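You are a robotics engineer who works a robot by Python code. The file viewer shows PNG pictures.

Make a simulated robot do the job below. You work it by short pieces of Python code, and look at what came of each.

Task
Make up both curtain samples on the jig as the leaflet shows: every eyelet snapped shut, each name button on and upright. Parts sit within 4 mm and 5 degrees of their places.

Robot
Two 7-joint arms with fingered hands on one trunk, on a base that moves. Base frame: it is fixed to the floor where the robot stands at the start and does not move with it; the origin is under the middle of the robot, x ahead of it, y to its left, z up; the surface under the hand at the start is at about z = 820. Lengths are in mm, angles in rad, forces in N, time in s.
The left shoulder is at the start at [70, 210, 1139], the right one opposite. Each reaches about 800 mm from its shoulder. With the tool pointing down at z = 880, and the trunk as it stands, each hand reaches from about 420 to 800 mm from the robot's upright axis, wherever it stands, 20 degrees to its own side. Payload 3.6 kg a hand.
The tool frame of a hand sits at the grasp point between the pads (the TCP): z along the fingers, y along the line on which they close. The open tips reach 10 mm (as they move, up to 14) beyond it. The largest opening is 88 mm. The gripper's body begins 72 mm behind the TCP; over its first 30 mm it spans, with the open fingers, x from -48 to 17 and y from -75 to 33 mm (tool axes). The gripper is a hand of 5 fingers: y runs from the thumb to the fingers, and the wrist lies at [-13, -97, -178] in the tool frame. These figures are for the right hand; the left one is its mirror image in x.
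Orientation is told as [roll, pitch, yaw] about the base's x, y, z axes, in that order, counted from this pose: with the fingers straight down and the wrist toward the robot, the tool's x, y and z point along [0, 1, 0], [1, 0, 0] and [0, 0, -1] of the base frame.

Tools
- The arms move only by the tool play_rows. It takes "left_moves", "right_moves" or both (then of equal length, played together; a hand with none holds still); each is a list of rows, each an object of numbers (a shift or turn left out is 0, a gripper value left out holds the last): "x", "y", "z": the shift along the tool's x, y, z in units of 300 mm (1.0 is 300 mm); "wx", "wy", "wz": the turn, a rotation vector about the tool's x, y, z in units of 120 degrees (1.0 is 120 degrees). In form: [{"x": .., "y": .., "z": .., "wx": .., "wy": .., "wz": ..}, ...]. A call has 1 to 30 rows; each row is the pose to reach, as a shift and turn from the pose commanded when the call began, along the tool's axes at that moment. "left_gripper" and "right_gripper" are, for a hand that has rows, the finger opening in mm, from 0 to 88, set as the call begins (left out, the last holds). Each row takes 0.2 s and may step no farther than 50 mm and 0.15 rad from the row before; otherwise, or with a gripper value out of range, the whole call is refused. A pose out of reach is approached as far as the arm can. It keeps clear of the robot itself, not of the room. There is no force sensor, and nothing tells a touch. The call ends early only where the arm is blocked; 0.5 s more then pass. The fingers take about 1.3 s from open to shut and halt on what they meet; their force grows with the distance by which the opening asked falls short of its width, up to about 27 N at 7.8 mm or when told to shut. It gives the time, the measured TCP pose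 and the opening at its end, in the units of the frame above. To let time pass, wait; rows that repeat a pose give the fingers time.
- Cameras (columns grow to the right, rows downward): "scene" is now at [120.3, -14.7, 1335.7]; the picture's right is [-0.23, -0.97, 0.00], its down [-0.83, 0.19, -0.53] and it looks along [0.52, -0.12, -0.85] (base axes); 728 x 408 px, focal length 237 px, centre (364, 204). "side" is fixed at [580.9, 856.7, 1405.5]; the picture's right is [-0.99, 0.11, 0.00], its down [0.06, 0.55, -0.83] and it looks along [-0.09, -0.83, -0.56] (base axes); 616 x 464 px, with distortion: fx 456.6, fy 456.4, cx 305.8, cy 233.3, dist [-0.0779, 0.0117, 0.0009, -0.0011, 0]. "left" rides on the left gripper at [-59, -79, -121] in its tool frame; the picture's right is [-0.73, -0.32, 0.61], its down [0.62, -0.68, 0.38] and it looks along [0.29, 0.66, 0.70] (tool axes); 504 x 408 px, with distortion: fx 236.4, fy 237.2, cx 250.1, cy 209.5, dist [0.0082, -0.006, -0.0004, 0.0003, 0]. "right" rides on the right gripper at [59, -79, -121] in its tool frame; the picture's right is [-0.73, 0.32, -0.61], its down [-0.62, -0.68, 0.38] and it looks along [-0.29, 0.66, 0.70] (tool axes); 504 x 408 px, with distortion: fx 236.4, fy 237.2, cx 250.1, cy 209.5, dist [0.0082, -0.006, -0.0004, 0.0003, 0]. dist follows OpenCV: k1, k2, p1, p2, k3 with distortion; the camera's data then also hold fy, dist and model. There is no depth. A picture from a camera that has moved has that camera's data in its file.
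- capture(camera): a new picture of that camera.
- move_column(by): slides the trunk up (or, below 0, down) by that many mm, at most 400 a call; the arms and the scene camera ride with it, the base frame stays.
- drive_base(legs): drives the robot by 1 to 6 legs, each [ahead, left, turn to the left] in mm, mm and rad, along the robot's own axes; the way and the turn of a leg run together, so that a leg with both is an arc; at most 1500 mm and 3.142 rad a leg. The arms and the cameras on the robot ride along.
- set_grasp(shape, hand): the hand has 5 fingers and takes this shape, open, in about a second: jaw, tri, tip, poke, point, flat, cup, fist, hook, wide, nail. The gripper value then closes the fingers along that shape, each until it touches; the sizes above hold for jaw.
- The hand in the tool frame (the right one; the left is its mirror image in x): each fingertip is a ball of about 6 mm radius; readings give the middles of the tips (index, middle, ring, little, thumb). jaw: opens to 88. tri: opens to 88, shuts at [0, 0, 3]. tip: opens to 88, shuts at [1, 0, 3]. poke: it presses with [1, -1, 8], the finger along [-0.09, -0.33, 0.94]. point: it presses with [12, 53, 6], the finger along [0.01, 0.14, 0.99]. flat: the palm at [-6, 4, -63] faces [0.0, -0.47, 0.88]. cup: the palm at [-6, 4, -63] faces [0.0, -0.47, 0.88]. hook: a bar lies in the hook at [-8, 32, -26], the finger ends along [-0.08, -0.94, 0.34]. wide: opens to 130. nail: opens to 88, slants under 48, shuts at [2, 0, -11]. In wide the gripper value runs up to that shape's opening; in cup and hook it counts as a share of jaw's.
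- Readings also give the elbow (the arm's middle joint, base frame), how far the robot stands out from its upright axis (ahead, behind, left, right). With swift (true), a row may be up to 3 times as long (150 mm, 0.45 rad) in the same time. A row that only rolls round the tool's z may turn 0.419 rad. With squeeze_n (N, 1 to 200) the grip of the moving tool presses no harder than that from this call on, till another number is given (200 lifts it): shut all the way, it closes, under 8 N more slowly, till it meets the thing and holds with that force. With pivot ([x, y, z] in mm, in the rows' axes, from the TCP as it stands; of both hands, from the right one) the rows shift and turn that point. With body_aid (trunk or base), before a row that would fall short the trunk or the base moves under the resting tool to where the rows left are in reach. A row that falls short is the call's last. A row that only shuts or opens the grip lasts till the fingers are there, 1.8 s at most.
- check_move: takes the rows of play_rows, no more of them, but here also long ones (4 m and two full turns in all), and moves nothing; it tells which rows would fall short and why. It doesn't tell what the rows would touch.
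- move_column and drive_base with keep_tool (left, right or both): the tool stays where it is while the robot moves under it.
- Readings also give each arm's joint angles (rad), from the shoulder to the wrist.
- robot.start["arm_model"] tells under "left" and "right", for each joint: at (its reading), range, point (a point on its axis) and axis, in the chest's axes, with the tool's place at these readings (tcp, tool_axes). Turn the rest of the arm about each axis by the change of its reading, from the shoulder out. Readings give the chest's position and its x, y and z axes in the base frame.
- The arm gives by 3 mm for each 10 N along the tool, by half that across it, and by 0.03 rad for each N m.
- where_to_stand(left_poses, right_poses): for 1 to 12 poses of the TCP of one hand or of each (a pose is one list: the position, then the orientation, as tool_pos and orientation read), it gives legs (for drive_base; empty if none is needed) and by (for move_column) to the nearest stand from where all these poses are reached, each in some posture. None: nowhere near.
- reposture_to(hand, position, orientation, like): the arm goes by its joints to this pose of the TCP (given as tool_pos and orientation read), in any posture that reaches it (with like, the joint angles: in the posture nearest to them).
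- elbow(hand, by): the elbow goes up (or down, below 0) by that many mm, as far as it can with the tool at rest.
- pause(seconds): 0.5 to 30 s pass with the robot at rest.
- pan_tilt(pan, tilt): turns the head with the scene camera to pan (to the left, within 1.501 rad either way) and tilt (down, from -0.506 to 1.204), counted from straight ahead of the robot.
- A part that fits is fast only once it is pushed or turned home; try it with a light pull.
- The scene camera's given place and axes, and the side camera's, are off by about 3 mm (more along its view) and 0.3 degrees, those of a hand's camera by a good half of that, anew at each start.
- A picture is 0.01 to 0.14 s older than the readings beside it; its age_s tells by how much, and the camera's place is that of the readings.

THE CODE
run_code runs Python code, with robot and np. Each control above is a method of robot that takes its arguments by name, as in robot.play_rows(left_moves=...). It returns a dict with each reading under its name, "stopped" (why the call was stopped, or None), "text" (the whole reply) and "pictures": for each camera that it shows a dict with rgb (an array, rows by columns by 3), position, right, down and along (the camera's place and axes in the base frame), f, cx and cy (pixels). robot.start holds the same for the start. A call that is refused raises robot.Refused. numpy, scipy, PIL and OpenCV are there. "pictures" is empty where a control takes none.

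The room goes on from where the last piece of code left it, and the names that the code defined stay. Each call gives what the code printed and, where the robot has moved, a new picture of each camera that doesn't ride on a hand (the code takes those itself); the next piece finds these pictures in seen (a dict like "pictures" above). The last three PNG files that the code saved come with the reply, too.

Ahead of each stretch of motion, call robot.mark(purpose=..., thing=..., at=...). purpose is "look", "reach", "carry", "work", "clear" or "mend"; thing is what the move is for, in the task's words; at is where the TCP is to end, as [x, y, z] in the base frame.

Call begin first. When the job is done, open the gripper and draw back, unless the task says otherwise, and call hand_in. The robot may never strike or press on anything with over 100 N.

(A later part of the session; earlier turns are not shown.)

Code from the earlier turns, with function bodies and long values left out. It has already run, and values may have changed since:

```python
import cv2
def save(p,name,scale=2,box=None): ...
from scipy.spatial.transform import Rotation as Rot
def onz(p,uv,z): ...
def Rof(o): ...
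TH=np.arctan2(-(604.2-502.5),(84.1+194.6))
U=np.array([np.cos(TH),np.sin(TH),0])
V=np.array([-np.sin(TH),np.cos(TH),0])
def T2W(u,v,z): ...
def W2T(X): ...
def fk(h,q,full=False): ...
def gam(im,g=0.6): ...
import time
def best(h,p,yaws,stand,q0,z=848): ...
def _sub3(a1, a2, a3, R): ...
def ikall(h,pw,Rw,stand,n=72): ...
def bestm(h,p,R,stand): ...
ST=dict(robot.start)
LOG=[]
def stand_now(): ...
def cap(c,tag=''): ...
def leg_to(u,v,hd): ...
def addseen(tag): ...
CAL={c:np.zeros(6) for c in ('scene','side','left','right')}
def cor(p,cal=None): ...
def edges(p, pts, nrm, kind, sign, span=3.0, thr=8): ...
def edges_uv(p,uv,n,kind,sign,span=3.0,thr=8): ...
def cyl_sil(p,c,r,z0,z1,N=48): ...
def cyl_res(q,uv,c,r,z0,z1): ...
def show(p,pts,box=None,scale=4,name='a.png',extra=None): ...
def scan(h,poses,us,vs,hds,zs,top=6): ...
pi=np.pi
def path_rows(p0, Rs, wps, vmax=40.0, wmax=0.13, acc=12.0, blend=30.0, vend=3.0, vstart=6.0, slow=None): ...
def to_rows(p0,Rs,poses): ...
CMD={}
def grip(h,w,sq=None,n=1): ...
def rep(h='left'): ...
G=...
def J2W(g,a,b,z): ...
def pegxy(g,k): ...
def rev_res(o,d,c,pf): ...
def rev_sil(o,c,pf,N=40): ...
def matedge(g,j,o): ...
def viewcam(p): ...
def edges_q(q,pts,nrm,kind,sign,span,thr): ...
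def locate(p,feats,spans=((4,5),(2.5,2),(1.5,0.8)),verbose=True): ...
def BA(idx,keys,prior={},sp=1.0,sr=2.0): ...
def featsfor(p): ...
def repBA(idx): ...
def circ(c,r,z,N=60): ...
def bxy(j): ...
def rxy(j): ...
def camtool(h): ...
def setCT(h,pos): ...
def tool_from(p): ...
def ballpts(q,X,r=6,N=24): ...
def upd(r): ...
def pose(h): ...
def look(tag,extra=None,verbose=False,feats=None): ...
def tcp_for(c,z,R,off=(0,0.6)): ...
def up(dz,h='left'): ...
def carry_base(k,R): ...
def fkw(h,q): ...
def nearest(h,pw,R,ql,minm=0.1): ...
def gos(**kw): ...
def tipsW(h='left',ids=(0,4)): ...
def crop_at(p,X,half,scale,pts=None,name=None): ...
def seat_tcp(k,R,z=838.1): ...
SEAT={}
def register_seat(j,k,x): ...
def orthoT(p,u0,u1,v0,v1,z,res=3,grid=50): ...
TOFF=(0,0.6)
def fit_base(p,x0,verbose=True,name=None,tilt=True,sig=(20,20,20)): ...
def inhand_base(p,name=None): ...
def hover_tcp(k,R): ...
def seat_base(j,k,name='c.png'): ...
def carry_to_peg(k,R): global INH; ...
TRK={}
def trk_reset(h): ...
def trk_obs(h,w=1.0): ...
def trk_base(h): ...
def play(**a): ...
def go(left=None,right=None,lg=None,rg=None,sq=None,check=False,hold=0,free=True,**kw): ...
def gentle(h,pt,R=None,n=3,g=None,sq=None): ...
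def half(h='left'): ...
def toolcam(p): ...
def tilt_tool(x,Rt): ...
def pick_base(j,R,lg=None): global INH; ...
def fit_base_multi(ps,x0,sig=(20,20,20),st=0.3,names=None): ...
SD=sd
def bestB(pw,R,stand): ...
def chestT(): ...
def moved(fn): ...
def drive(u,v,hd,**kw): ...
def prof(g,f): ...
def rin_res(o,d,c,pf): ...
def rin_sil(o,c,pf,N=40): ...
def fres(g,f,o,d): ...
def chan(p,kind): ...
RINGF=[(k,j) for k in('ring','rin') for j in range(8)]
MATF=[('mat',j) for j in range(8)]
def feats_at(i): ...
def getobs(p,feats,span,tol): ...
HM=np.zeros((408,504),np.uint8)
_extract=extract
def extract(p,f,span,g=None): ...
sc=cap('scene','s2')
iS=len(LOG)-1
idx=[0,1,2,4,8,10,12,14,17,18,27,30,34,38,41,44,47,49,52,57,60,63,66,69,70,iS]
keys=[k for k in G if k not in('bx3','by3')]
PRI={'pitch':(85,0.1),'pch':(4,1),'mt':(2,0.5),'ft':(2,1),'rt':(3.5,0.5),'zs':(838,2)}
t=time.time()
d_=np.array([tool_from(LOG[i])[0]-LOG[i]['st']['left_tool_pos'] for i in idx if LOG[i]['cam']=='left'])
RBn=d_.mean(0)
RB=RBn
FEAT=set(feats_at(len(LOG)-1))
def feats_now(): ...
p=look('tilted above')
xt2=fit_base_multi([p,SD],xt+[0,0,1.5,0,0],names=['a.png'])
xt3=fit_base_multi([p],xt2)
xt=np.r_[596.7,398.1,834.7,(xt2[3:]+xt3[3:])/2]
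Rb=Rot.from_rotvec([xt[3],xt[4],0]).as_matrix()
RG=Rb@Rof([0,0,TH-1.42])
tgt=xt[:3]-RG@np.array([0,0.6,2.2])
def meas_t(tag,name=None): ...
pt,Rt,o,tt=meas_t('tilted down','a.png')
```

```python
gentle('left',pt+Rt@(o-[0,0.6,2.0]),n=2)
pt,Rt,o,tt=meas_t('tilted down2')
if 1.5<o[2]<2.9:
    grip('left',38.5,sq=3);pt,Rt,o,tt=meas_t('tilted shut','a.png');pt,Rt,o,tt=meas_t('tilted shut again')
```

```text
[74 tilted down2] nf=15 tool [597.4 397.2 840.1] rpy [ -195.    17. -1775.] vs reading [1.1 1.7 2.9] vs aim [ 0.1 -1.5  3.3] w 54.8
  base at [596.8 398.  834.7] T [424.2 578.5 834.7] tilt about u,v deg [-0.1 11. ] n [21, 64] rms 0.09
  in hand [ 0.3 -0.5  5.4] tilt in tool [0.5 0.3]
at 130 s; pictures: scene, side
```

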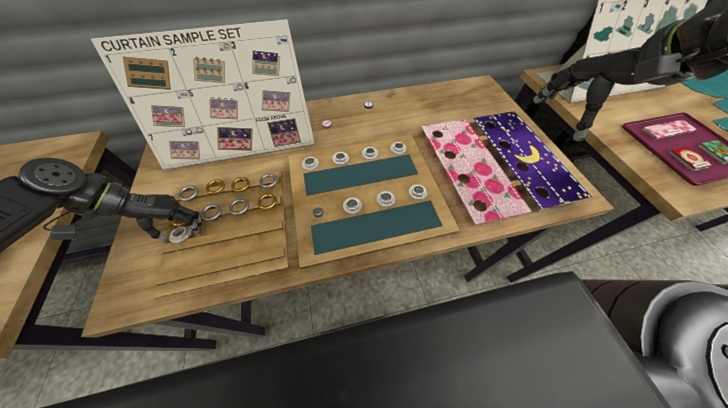

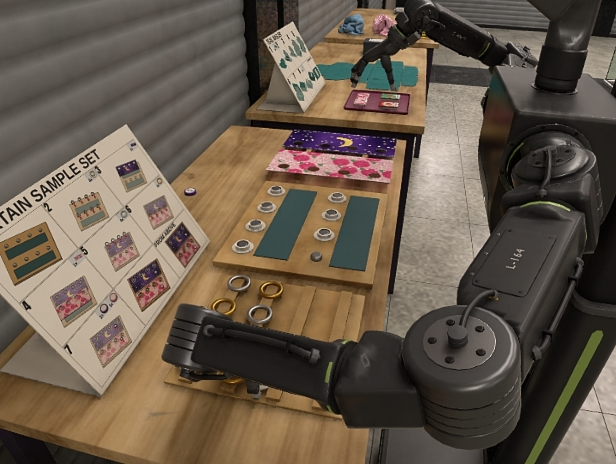

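```python
def cmd_to(h,poses,g=None,sq=None):
    p0,Rs=trk_base(h);a={h+'_moves':to_rows(p0,Rs,poses)}
    if g is not None: a[h+'_gripper']=float(g)
    if sq is not None: a['squeeze_n']=sq
    r=play(**a);CMD[h]=poses[-1];return r
TRK['left']['obs']=TRK['left']['obs'][:-1]
xt[:3]=[596.8,398.2,834.75];Rb=Rot.from_rotvec(np.radians(11.2)*V).as_matrix();xt[3:]=(np.radians(11.2)*V)[:2];RG=Rb@Rof([0,0,TH-1.42])
T=lambda z:(xt[:3]-RG@np.array([0,0.6,z]),RG)
cmd_to('left',[T(7),T(12),T(14)]);trk_obs('left')
pt,Rt,o,tt=meas_t('tilted up')
e=Rt@(o-[0,0.6,8.6]);p0,Rs=pt,Rt
play(left_moves=to_rows(p0,Rs,[(p0+e*t,Rs) for t in(0,0,0.3,0.75,1)]),left_gripper=33.);CMD['left']=(p0+e,Rs)
pt,Rt,o,tt=meas_t('tilted on flange','a.png')
```

```text
[75 tilted up] nf=15 tool [599.7 397.8 848.3] rpy [ -188.    32. -1775.] vs reading [1.2 2.1 2.3] vs aim [ 0.2 -0.1 -0.2] w 55.7
  base at [596.7 398.1 834.8] T [424.1 578.5 834.8] tilt about u,v deg [-0.  11.9] n [29, 64] rms 0.09
  in hand [-0.5  0.8 13.9] tilt in tool [-0.1 -1. ]
[76 tilted on flange] nf=14 tool [598.3 398.8 844.9] rpy [ -189.    33. -1773.] vs reading [1.  1.8 2. ] vs aim [0.  0.7 1.7] w 33.1
  base at [596.5 398.1 834.8] T [423.9 578.5 834.8] tilt about u,v deg [ 0.9 11.7] n [16, 64] rms 0.11
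  in hand [ 0.3  1.4 10.3] tilt in tool [ 0.8 -0.6]
at 133 s; pictures: scene, side, a.png
```

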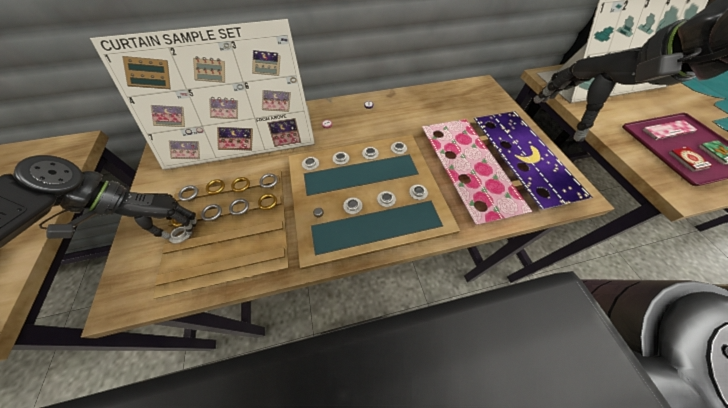

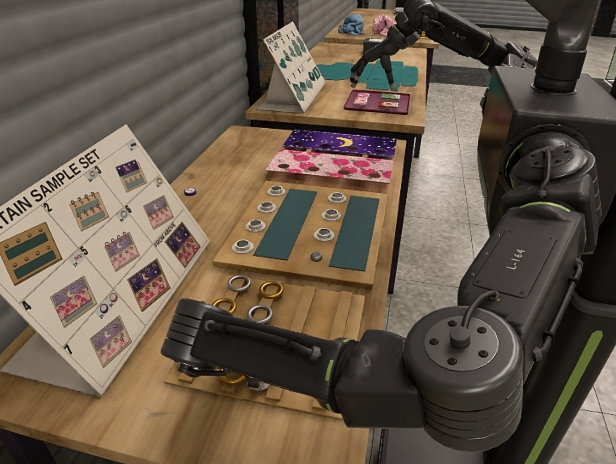

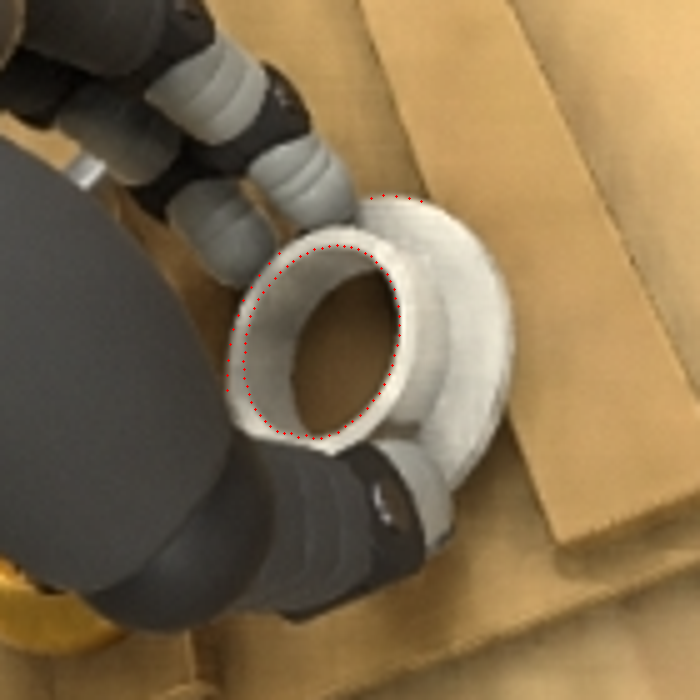

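```python
gentle('left',pt+Rt@np.array([0,0.4,2.0]),n=2)
pt,Rt,o,tt=meas_t('tilted on flange2');rep()
grip('left',23,sq=4);pt,Rt,o,tt=meas_t('barrel shut','a.png');rep()
```

```text
[77 tilted on flange2] nf=14 tool [598.  397.7 844.2] rpy [ -187.    31. -1773.] vs reading [1.  2.8 2.3] vs aim [ 0.1 -0.8  1.2] w 33.5
  base at [596.5 398.  834.7] T [423.9 578.4 834.7] tilt about u,v deg [ 0.7 11.9] n [16, 64] rms 0.12
  in hand [0.2 0.3 9.6] tilt in tool [ 0.6 -0.9]
left t=133.5 pos [598.  397.7 844.2] T [425.4 578.6 844.2] ori [-0.189, 0.028, -1.775] w 33.5 tips [[-6.8, 21.8, 2.8], [6.6, 22.2, 3.1], [-0.6, -23.9, 2.0]] err [ 0.1 -0.8  1.2]
[78 barrel shut] nf=14 tool [598.1 397.3 844.2] rpy [ -188.    31. -1774.] vs reading [1.1 2.6 2.2] vs aim [ 0.2 -1.2  1.2] w 28.9
  base at [596.5 398.1 834.8] T [423.9 578.5 834.8] tilt about u,v deg [ 0.1 11.6] n [16, 52] rms 0.11
  in hand [ 0.1 -0.2  9.6] tilt in tool [ 0.1 -0.7]
left t=134.4 pos [598.1 397.3 844.2] T [425.6 578.3 844.2] ori [-0.189, 0.028, -1.775] w 28.9 tips [[-8.0, 19.6, 2.7], [7.1, 19.3, 2.4], [0.1, -22.4, 2.4]] err [ 0.2 -1.2  1.2]
at 134 s; pictures: scene, side, a.png
```

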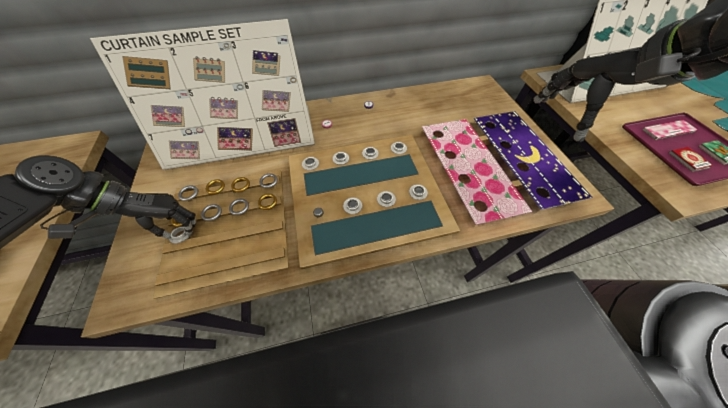

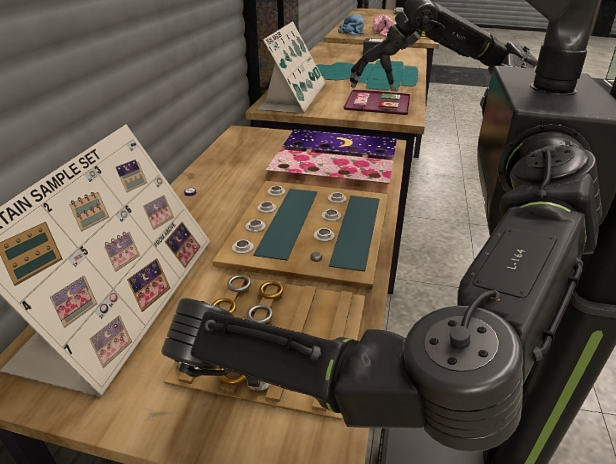

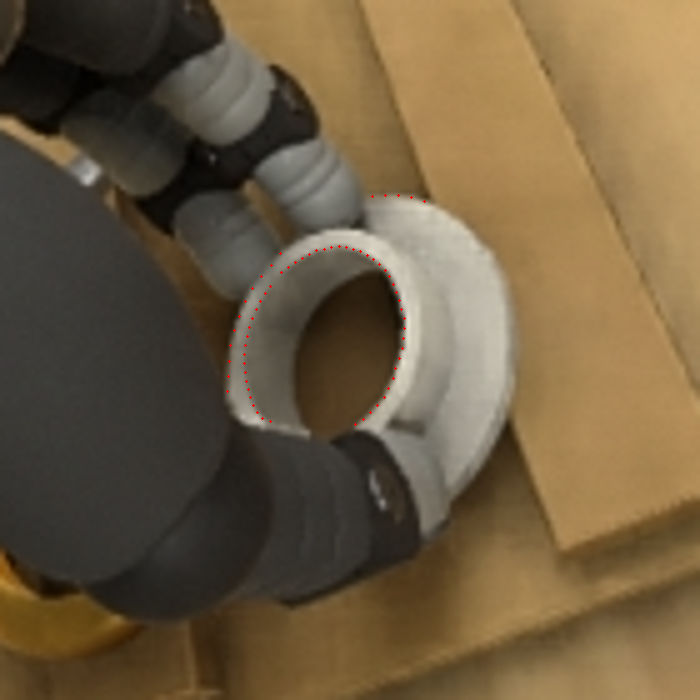

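```python
INH=o.copy();RL=Rof([0,0,TH-1.4]);grip('left',21,sq=9);pt,Rt,o,tt=meas_t('barrel firm');INH=o.copy()
tb=T2W(398,578,841.5)-RL@INH
wp=[(pt+Rb@(-U*9)+Rb[:,2]*2,Rt),(tb,RL)]
gos(left=wp,vmax=15,acc=6,vstart=4,vend=3,blend=5)
p=look('barrel lifted');x,o=inhand_base(p,'a.png');rep()
p=look('barrel lifted2');x,o=inhand_base(p)
```

```text
[79 barrel firm] nf=14 tool [598.1 397.6 844.5] rpy [ -189.    31. -1773.] vs reading [1.1 2.7 2.4] vs aim [ 0.2 -0.9  1.5] w 27.7
  base at [596.5 398.  834.8] T [424.  578.4 834.8] tilt about u,v deg [ 0.5 11.8] n [15, 53] rms 0.12
  in hand [0.3 0.2 9.8] tilt in tool [ 0.5 -0.8]
[80 barrel lifted] nf=14 tool [571.7 407.3 852. ] rpy [   -3.     6. -1750.] vs reading [1.4 1.6 3.1] vs aim [-0.1  0.5  0.7] w 27.3
  base at [571.8 406.9 842.3] tilt deg [ 0.9 -1.1] n [15, 72] rms 0.09
  in hand [0.2 0.4 9.6]
left t=137.0 pos [571.7 407.3 852. ] T [397.5 578.6 852. ] ori [-0.005, 0.005, -1.749] w 27.3 tips [[-8.1, 19.7, 3.6], [7.9, 18.1, 4.5], [1.2, -20.5, 1.8]] err [-0.1  0.5  0.7]
[81 barrel lifted2] nf=14 tool [571.8 407.3 852. ] rpy [   -3.     6. -1750.] vs reading [1.5 1.6 3.1] vs aim [-0.   0.5  0.7] w 27.3
  base at [571.9 407.  842.3] tilt deg [ 0.9 -1.2] n [16, 72] rms 0.09
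  in hand [0.2 0.4 9.6]
at 137 s; pictures: scene, side, a.png
```

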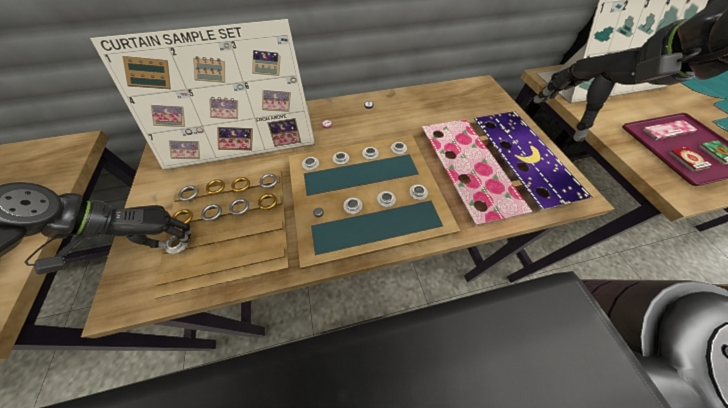

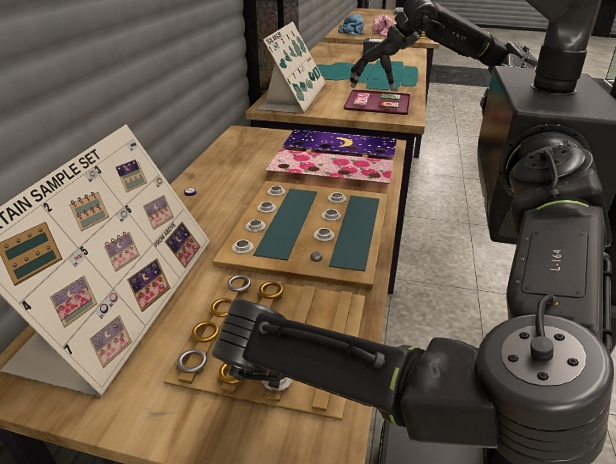

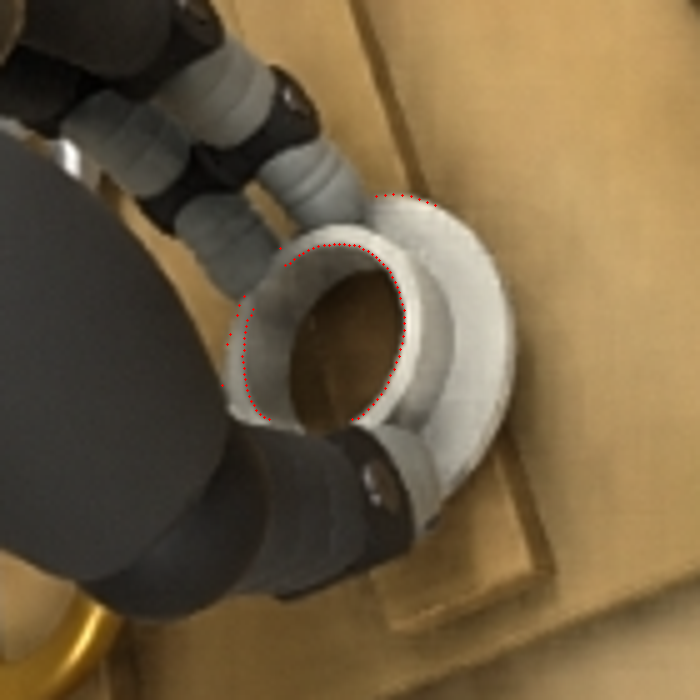

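```python
INH=o.copy();R4=Rof([0,0,TH-1.2]);tgt=seat_tcp(4,R4,852.5);robot.mark(purpose='carry',thing='eyelet base onto its peg',at=(tgt-[0,0,14]).tolist())
half();p0,R0_=pose('left')
gos(left=[(p0+T2W(0,-25,16),R0_),(tgt+T2W(0,20,6),R4),(tgt,R4)],blend=20,vmax=42,acc=9,vend=3,vstart=4)
FEAT.discard(('peg',4));p=look('over peg4');x,o=inhand_base(p,'a.png');print('  off peg',x[:2]-pegxy(G,4))
if abs(ST['left_grip_width']-27)<2 and abs(o[2]-9.6)<1:
    INH=o;pt,Rt=pose('left');gentle('left',seat_tcp(4,Rt,838.3),n=4)
    p=look('seat4');x,o=inhand_base(p,'b.png');print('  off peg',x[:2]-pegxy(G,4))
    if x[2]<841 and np.linalg.norm(x[:2]-pegxy(G,4))<1.8:
        robot.mark(purpose='clear',thing='eyelet base on its peg',at=pose('left')[0].tolist())
        grip('left',40);p=look('seat4 open');x=fit_base(p,[*pegxy(G,4),838.7],name='c.png',sig=(3,3,0.3));print('  off peg',x[:2]-pegxy(G,4))
        G['bx3'],G['by3']=x[:2];SEAT[4]=3;FEAT|={('fl',3),('bore',3)}
```

```text
[82 over peg4] nf=12 tool [471.5 106.3 861.5] rpy [    1.    -2. -1552.] vs reading [1.  0.6 2.6] vs aim [ 0.1 -1.2 -0.7] w 20.6
  base at [471.5 105.7 851.8] tilt deg [-0.7 -0.5] n [3, 4] rms 0.14
  in hand [-0.   0.5  9.6]
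  off peg [-0.1 -1.3]
at 141 s; pictures: scene, side, a.png
```

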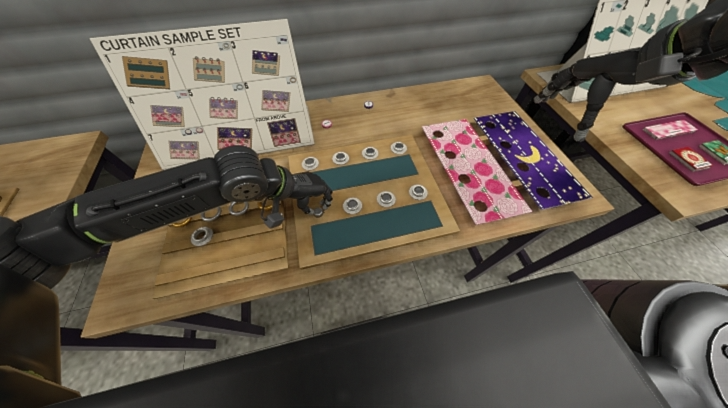

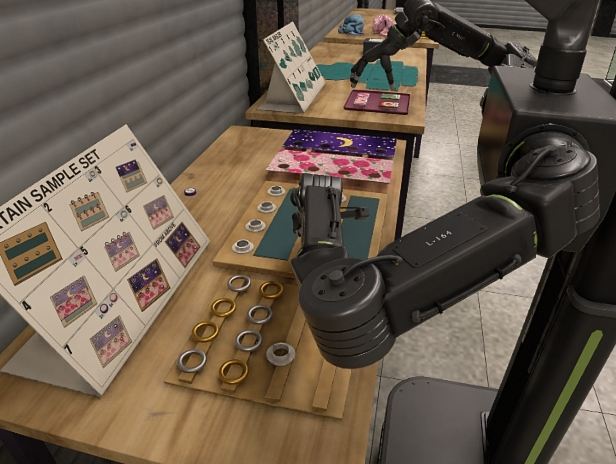

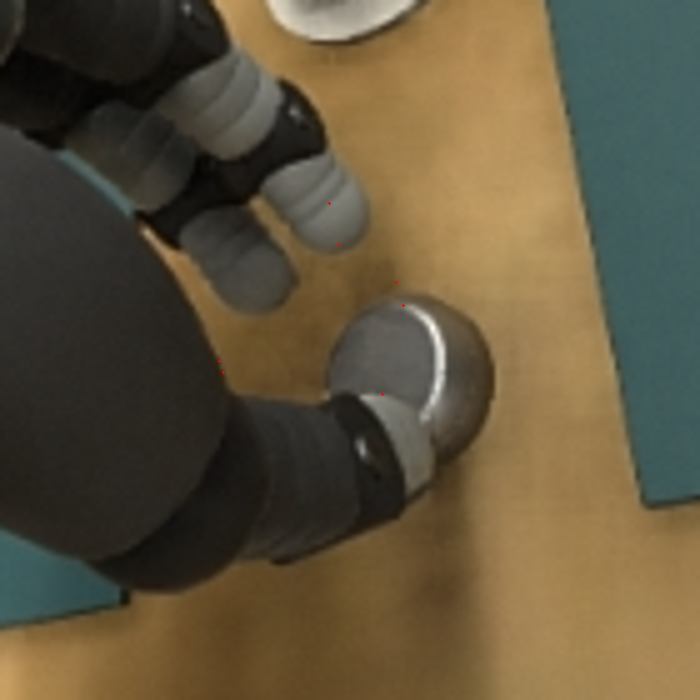

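```python
FEAT.add(('peg',4));sd=cap('side');sd['fix']=LOG[1]['fix'];sc=cap('scene');locate(sc,[f for f in feats_now() if f[0] in('mat','peg','fl')])
c0=onz(viewcam(sd),(281,354),838)[0];xb=fit_base_multi([sd,sc],np.r_[c0,0,0],sig=(5,5,1),st=0.1,names=['a.png'])
G['bx3'],G['by3']=xb[:2];ZG=2.3;ZF=G['zf']+0.05
def pick_base(c,R,lg=None,j=3):
    global INH
    tgt=tcp_for(c,ZF+ZG,R,TOFF);half();p0,R0_=pose('left')
    robot.mark(purpose='mend',thing='eyelet base that slipped onto the rail',at=tgt.tolist());zt=884
    gos(left=[(np.r_[p0[:2],zt],R0_),(np.r_[tgt[:2],zt],R),(tgt,R)],blend=20,vmax=45,acc=9,vend=2,vstart=5,lg=lg)
    def meas(tag,name=None,sz=0.3):
        p=look('b%d %s'%(j,tag));x=fit_base(p,[*c,ZF],sig=(20,20,sz),name=name);pt,Rt=pose('left');o=Rt.T@(x[:3]-pt);print('  in hand',o,'tilt in tool',tilt_tool(x,Rt));return pt,Rt,o,x
    pt,Rt,o,x=meas('down');e=o-np.array([*TOFF,ZG])
    if abs(e[0])>1.4 or abs(e[1])>2.5 or abs(e[2])>0.5:
        gentle('left',pt+Rt@e,n=2);pt,Rt,o,x=meas('down2')
    if abs(o[2]-ZG)>0.7: raise RuntimeError('height')
    grip('left',38.5,sq=3);pt,Rt,INH,x=meas('shut','b.png')
    if abs(ST['left_grip_width']-40)>3 or np.abs(tilt_tool(x,Rt)).max()>2: raise RuntimeError('odd grip')
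if np.abs(xb[3:]).max()<0.06: pick_base(xb[:2],Rof([0,0,TH-0.4]),lg=56)
```

```text
scene  feats 15 dx [ 0.1  0.   0.2  0.7  0.1 -1.2] rms px 0.15
  base at [563.  355.8 837.7] T [406.9 527.2 837.7] tilt about u,v deg [-0.9  0.4] n [42, 62, 45, 64] rms 0.13
[85 b3 down] nf=0 tool [563.4 354.5 840.1] rpy [  -1.   -2. -753.] vs reading [0.6 1.7 2.9] vs aim [ 0.9 -1.7  0. ] w 56.6
  base at [563.9 355.1 837.9] tilt deg [ 0.  -0.5] n [29, 79] rms 0.09
  in hand [ 0.8 -0.1  2.2] tilt in tool [-0.4  0.4]
[86 b3 shut] nf=0 tool [561.5 355.  840.1] rpy [  -1.   -2. -752.] vs reading [-1.7  0.3  2.1] vs aim [-1.1 -1.2  0. ] w 39.2
  base at [561.3 356.5 837.8] tilt deg [ 0.4 -0.2] n [22, 75] rms 0.10
  in hand [ 1.  -1.1  2.3] tilt in tool [0.1 0.4]
at 146 s; pictures: scene, side, a.png, b.png
```

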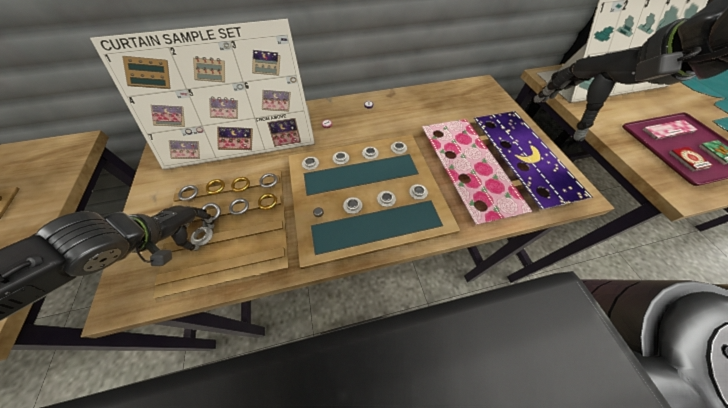

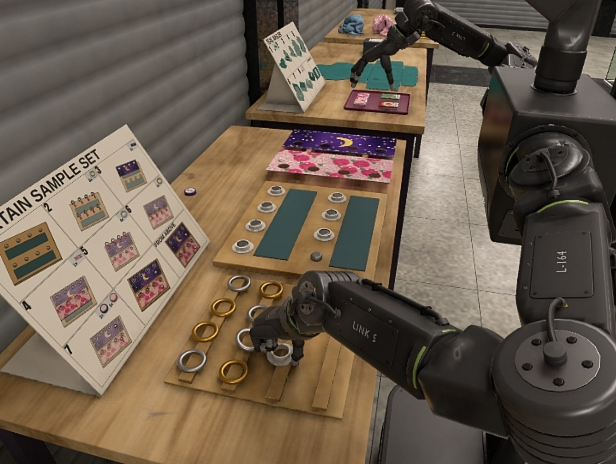

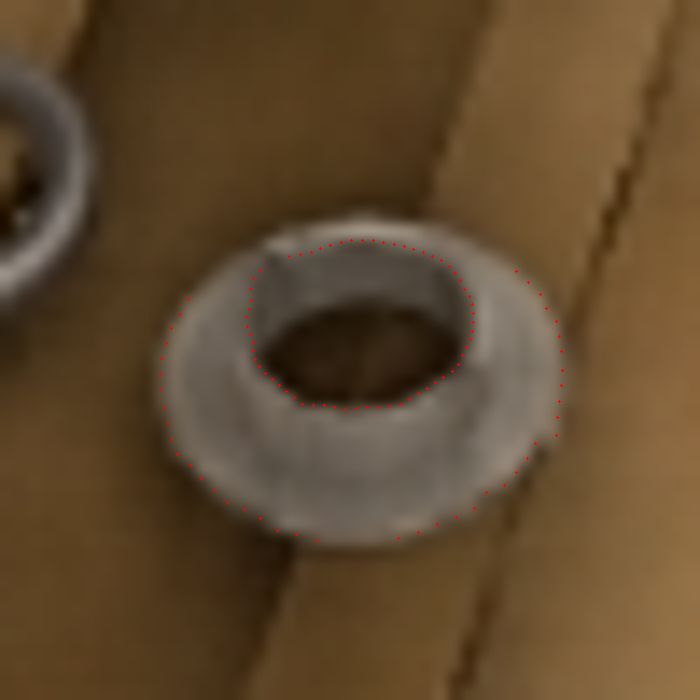

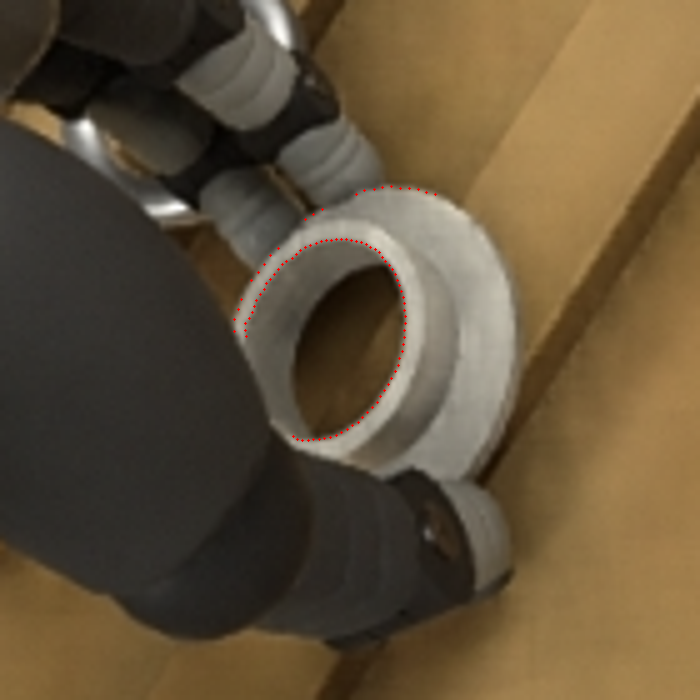

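```python
FEAT=set(MATF+RINGF+[('peg',4)]+[(k,j) for k in('fl','bore') for j in (0,1,2,4,5,6,7)])
p=look('b3 shut again');x=fit_base(p,[561.5,356.5,ZF],sig=(20,20,0.3),name='a.png');pt,Rt=pose('left');INH=Rt.T@(x[:3]-pt);print(INH,tilt_tool(x,Rt));rep()
```

```text
[87 b3 shut again] nf=8 tool [562.6 355.3 840.6] rpy [   1.   -1. -752.] vs reading [-0.6  0.6  2.6] vs aim [ 0.  -0.9  0.5] w 39.2
  base at [562.8 356.7 837.8] tilt deg [ 0.3 -0.4] n [22, 76] rms 0.11
[ 1.1 -0.8  2.8] [-0.1  0.5]
left t=146.2 pos [562.6 355.3 840.6] T [406.7 526.6 840.6] ori [0.002, -0.001, -0.751] w 39.2 tips [[-6.6, 24.8, 3.3], [6.9, 24.9, 4.1], [0.6, -28.2, 3.5]] err [ 0.  -0.9  0.5]
at 146 s; pictures: a.png
```

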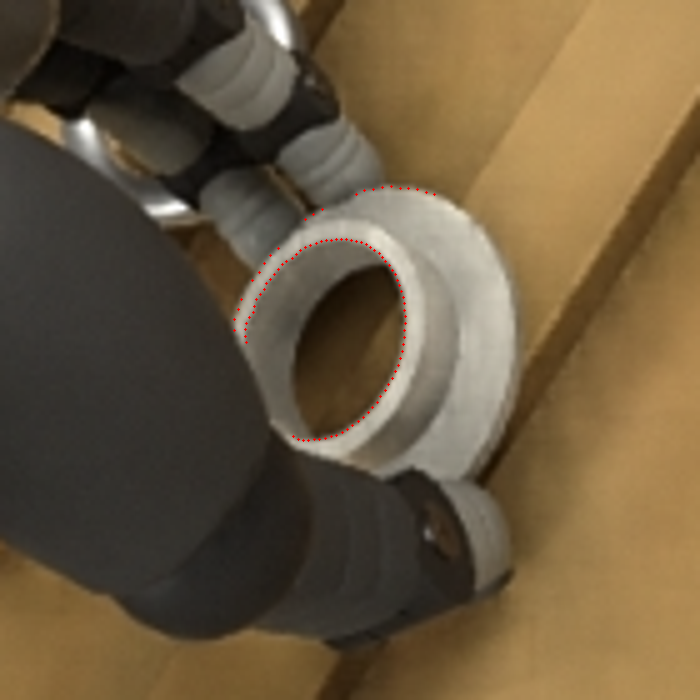

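```python
R4=Rof([0,0,TH-0.8]);tgt=seat_tcp(4,R4,852.5);robot.mark(purpose='carry',thing='eyelet base onto its peg',at=(tgt-[0,0,9]).tolist())
half();p0,R0_=pose('left')
gos(left=[(p0+[0,0,23],R0_),(tgt+[0,0,9],R4),(tgt,R4)],blend=12,vmax=36,acc=8,vend=3,vstart=3)
FEAT.discard(('peg',4));p=look('over peg4');x,o=inhand_base(p,'a.png');print('  off peg',x[:2]-pegxy(G,4))
if abs(ST['left_grip_width']-40)<2 and np.abs(x[3:]).max()<0.12:
    INH=o;pt,Rt=pose('left');t=seat_tcp(4,Rt);t[2]=845.4;gentle('left',t,n=3)
    p=look('seat4');x,o=inhand_base(p,'b.png');print('  off peg',x[:2]-pegxy(G,4))
    if x[2]<846 and np.linalg.norm(x[:2]-pegxy(G,4))<2:
        robot.mark(purpose='clear',thing='eyelet base on its peg',at=pose('left')[0].tolist())
        grip('left',56);p=look('seat4 open');x=fit_base(p,[*pegxy(G,4),838.7],name='c.png',sig=(3,3,3));print('  off peg',x[:2]-pegxy(G,4))
        x=fit_base(p,[*pegxy(G,4),838.7],sig=(3,3,0.1));G['bx3'],G['by3']=x[:2];SEAT[4]=3;FEAT|={('fl',3),('bore',3)}
```

```text
[88 over peg4] nf=18 tool [469.9 104.4 856.7] rpy [    4.     0. -1144.] vs reading [-0.2  0.4  2. ] vs aim [-1.  -1.5  1.5] w 39.4
  base at [470.6 105.4 854.2] tilt deg [ 2.1 -2.9] n [23, 79] rms 0.09
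  in hand [ 1.1 -0.7  2.5]
  off peg [-1.  -1.6]
[89 seat4] nf=17 tool [470.8 105.4 846.8] rpy [    4.    -2. -1145.] vs reading [0.1 0.3 2.5] vs aim [-0.1 -0.6  1.4] w 39.9
  base at [471.6 106.4 844.4] tilt deg [ 0.3 -0.7] n [20, 75] rms 0.10
  in hand [ 1.1 -0.6  2.4]
  off peg [-0.  -0.6]
[90 seat4 open] nf=17 tool [471.2 106.1 846.1] rpy [    4.    -2. -1145.] vs reading [-0.5  0.4  1.8] vs aim [0.3 0.1 0.7] w 57.7
  base at [471.2 106.4 839. ] tilt deg [ 0.3 -0.4] n [33, 96] rms 0.09
  off peg [-0.4 -0.6]
  base at [471.4 106.3 838.7] tilt deg [ 0.1 -0.5] n [33, 96] rms 0.09
at 152 s; pictures: scene, side, a.png, b.png, c.png
```

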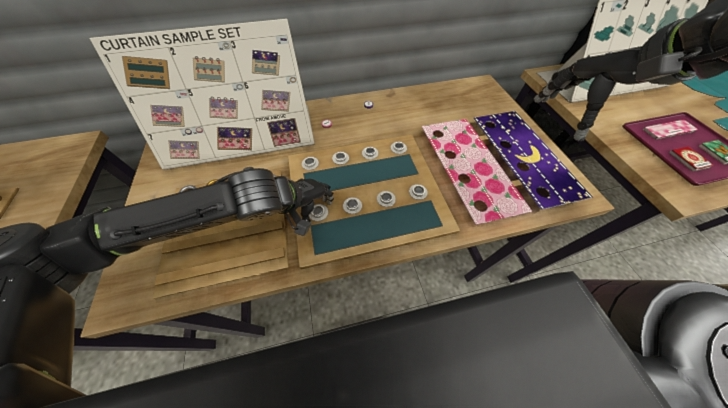

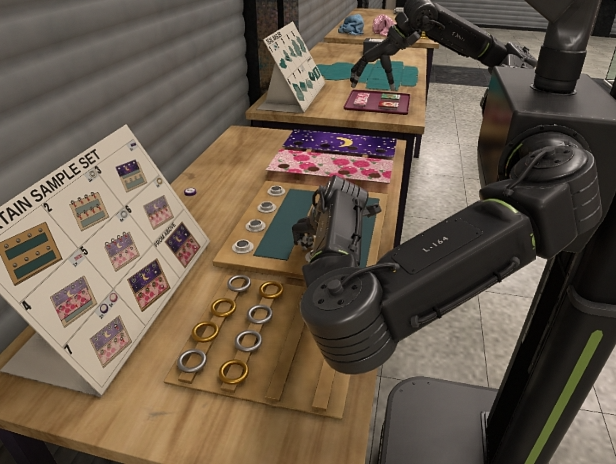

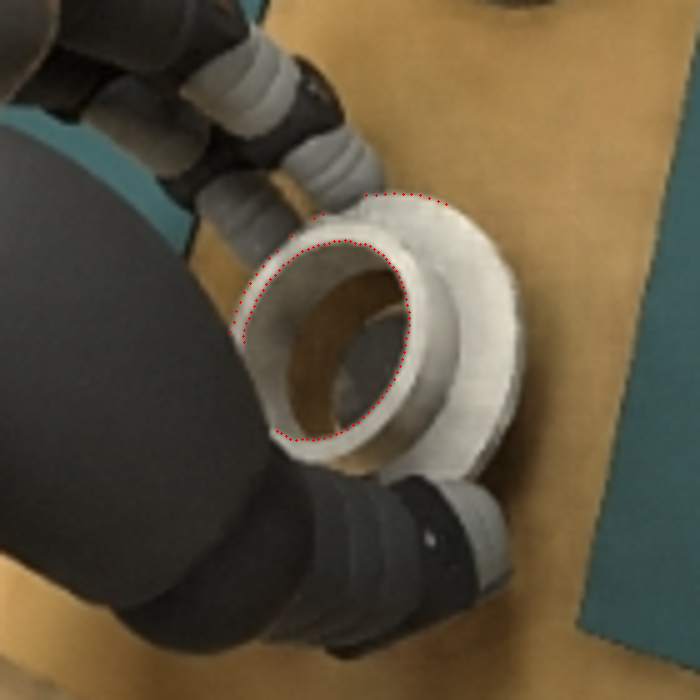

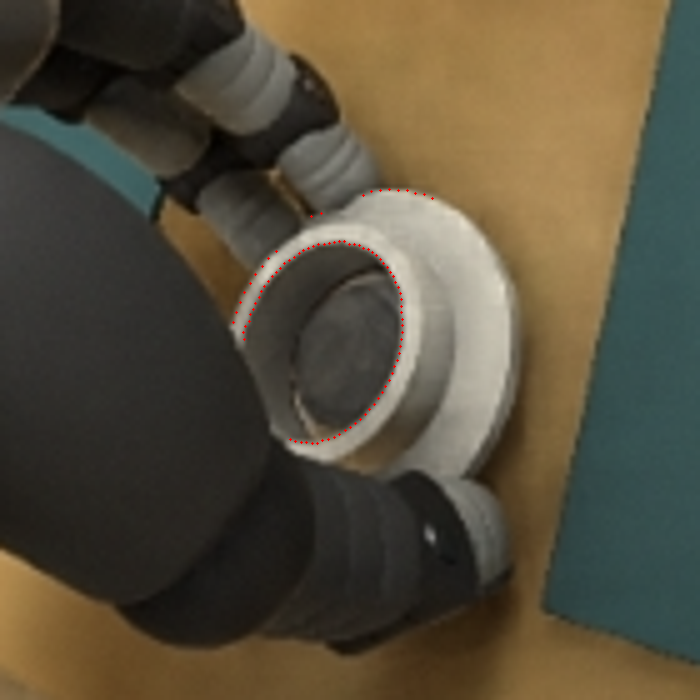

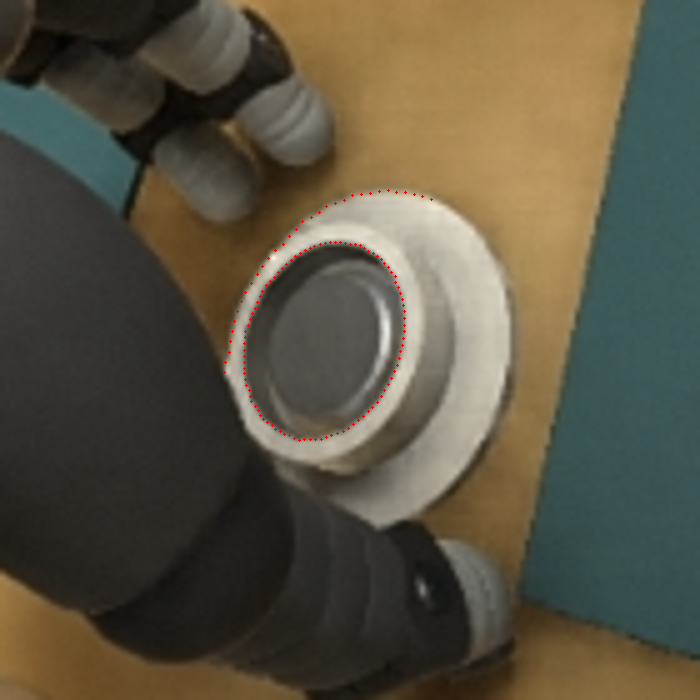

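```python
CAL['right']=np.array([1.8,-1.5,-1.0,-2.3,-1.9,-1.5]);LOG[9].pop('fix',None)
sc=cap('scene');locate(sc,[f for f in feats_now() if f[0] in('mat','fl')]);rr=cap('right')
save(orthoT(LOG[9],260,660,-430,-60,854,3),'a.png',1)
save(orthoT(LOG[10],260,660,-430,-60,854,3),'b.png',1)
crop_at(LOG[14],T2W(600,-100,850),60,8,None,'c.png')
res=[]
poses=[(457,-290,858,0),(457,-119,858,0),(480,-190,900,-0.4),(520,-50,900,-0.95),(567,135,855,-pi/2),(407,135,855,-pi/2)]
for u in (-150,-90,-30,40,100):
  for v in (-260,-180,-100,-20,60):
    for hd in (0,-0.3,-0.6,-0.9):
      for z in (1140,1240,1340):
        w=T2W(u,v,0);sn=(w[0],w[1],TH+hd,z);M=[]
        for p_ in poses:
            M.append(bestB(T2W(*p_[:3]),Rof([0,0,TH+p_[3]]),sn))
            if M[-1]<0.1: break
        res.append((min(M),u,v,hd,z,M))
res.sort(key=lambda r:-r[0])
for r_ in res[:12]: print(*r_)
```

```text
scene  feats 15 dx [-0.1 -0.  -0.   0.3  0.3 -1.2] rms px 0.13
0.29 -90 60 -0.9 1340 [0.39, 0.29, 0.47, 0.9, 0.64, 0.76]
0.27 -150 60 -0.9 1240 [0.37, 0.27, 0.49, 0.92, 0.37, 0.39]
0.27 -90 -20 -0.9 1340 [0.34, 0.27, 0.48, 0.84, 0.43, 0.28]
0.27 -30 -100 -0.3 1340 [0.32, 0.27, 0.47, 0.93, 0.32, 0.69]
0.26 -90 60 -0.6 1240 [0.28, 0.26, 0.46, 0.77, 0.54, 0.62]
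0.24 -90 -100 -0.6 1240 [0.26, 0.24, 0.44, 0.74, 0.28, 0.36]
0.24 -90 -20 -0.6 1240 [0.29, 0.24, 0.42, 0.77, 0.43, 0.48]
0.23 -150 60 -0.6 1140 [0.29, 0.3, 0.48, 0.7, 0.33, 0.23]
0.23 -30 -180 -0.3 1240 [0.23, 0.23, 0.44, 0.69, 0.23, 0.46]
0.22 -90 60 -0.6 1140 [0.28, 0.22, 0.39, 0.63, 0.48, 0.44]
0.22 -30 -100 -0.3 1140 [0.29, 0.22, 0.4, 0.57, 0.35, 0.52]
0.21 -30 -100 -0.3 1240 [0.26, 0.21, 0.4, 0.7, 0.4, 0.69]
at 152 s; pictures: a.png, b.png, c.png
```

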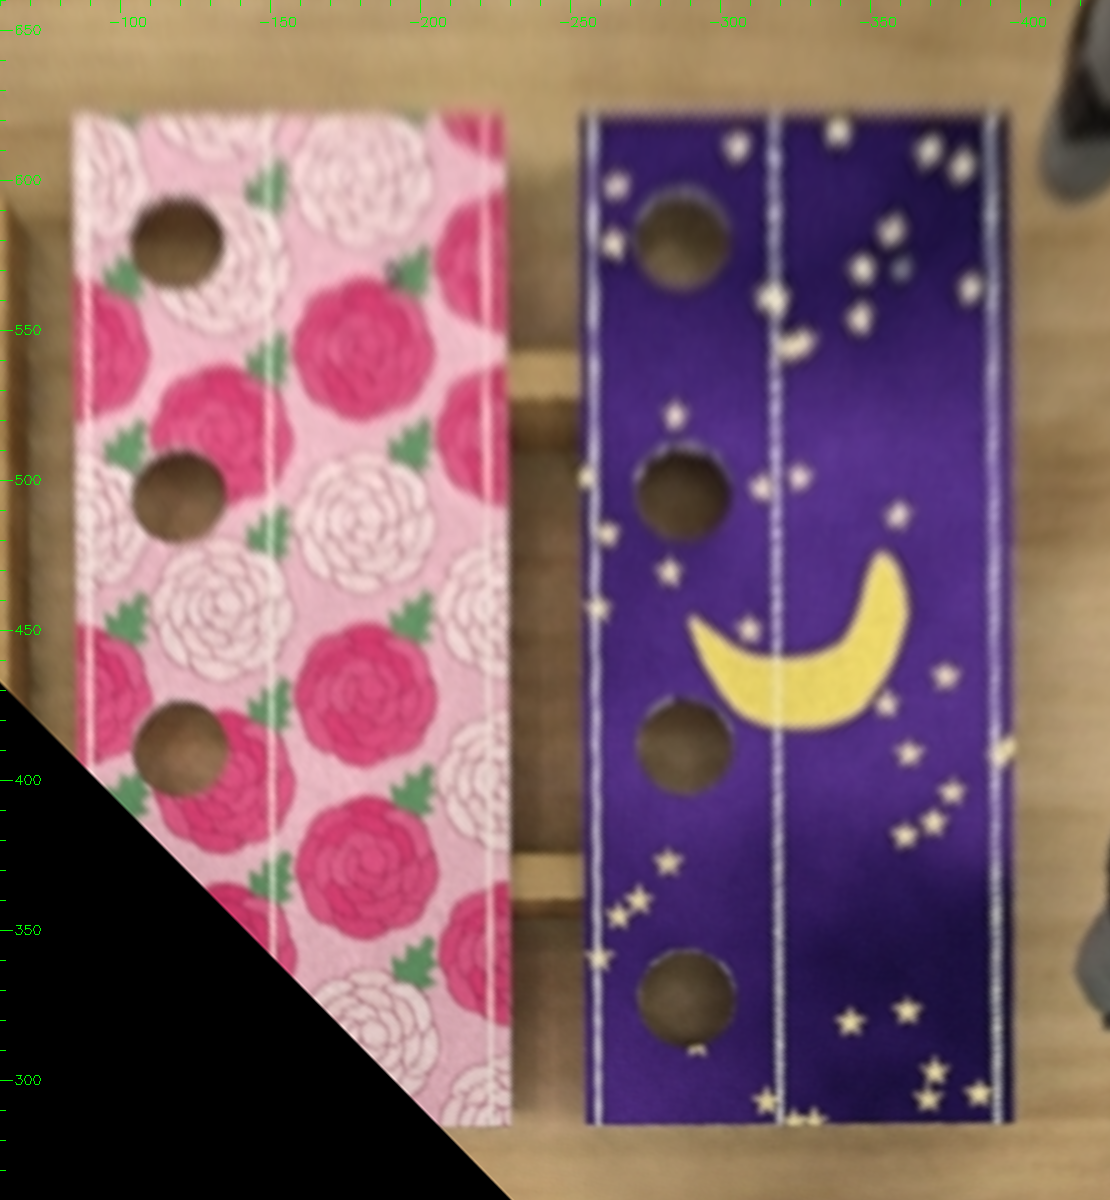

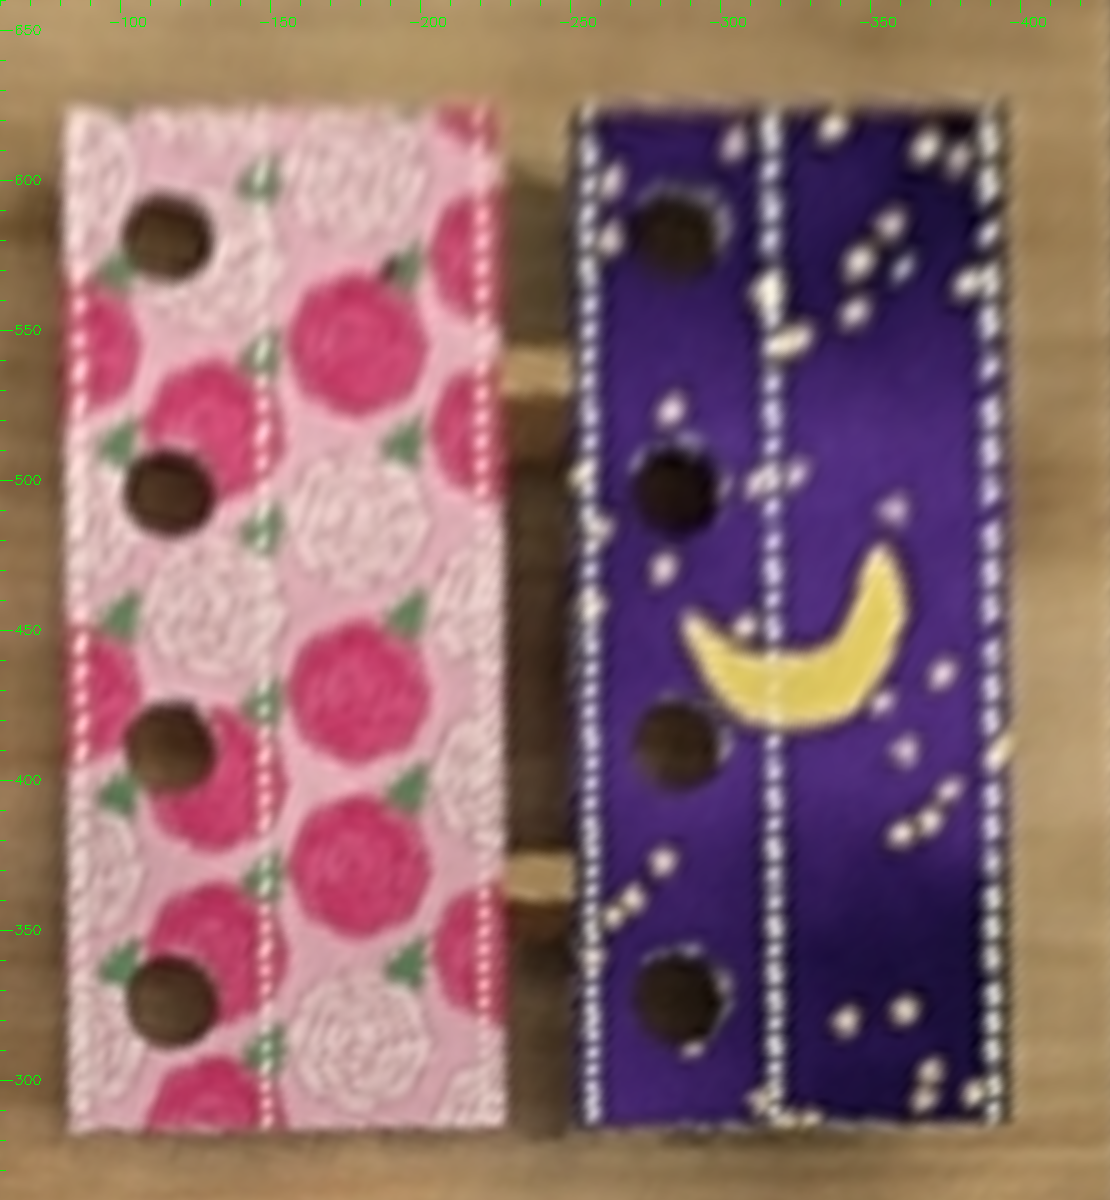

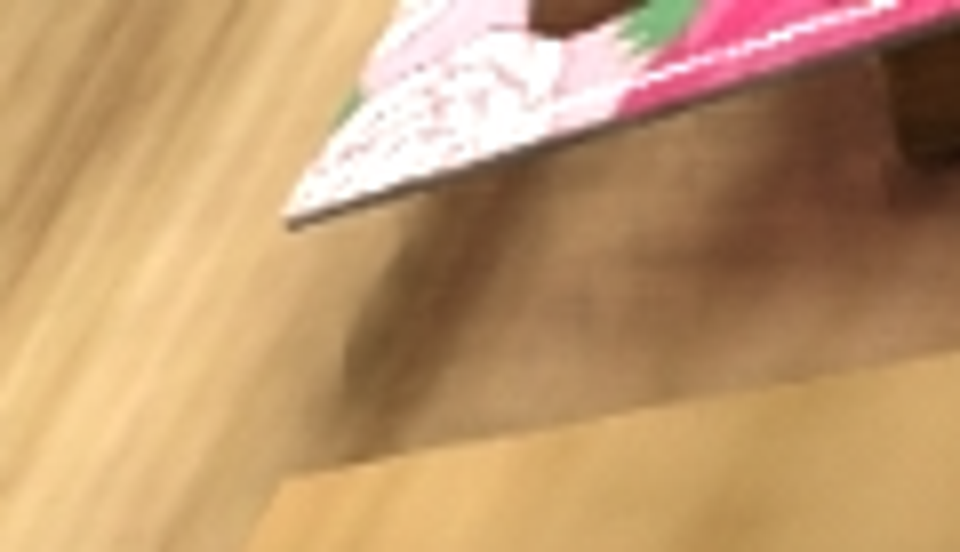

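```python
RK=Rof([0,0,TH]);cP=T2W(453,-287,854)
robot.mark(purpose='reach',thing='purple curtain panel',at=cP.tolist())
half();p0,R0_=pose('left')
gos(left=[(p0+[0,0,45],R0_),(T2W(470,250,935),Rof([0,0,TH-0.1]))],blend=25,vmax=40,acc=10,vend=6,vstart=4)
drive(-90,60,-0.6);rep();print(ST['left_joint angles'])
gos(left=[(cP+[0,0,60],RK)],vmax=45,acc=10,vend=3,vstart=5,lg=69);rep();print(ST['left_joint angles'])
p=cap('left','purple above');save(p,'a.png',2.5)
```

```text
stand [-88.6  55.    0. ] -0.6054655246138247 1132.9
left t=157.2 pos [ 222.2 -299.9  932.8] T [ 311.5 -205.6  932.8] ori [-0.004, 0.003, -1.054] w 55.6 tips [[-7.8, 34.4, 3.4], [7.0, 34.1, 3.8], [-0.7, -34.1, 2.5]] err [-0.4 -0.3 -2. ]
[1.635, 0.475, -1.714, 2.047, 0.918, -1.407, 1.571]
left t=160.3 pos [ 325.6 -425.8  911.8] T [ 451.8 -288.4  911.8] ori [-0.003, 0.001, -0.35] w 68.9 tips [[-8.3, 40.0, 3.2], [7.2, 40.0, 3.4], [-0.8, -42.1, 2.2]] err [-1.6 -0.9 -2.2]
[1.74, 0.044, -2.037, 1.117, 1.267, -1.312, 1.777]
at 160 s; pictures: scene, side, a.png
```

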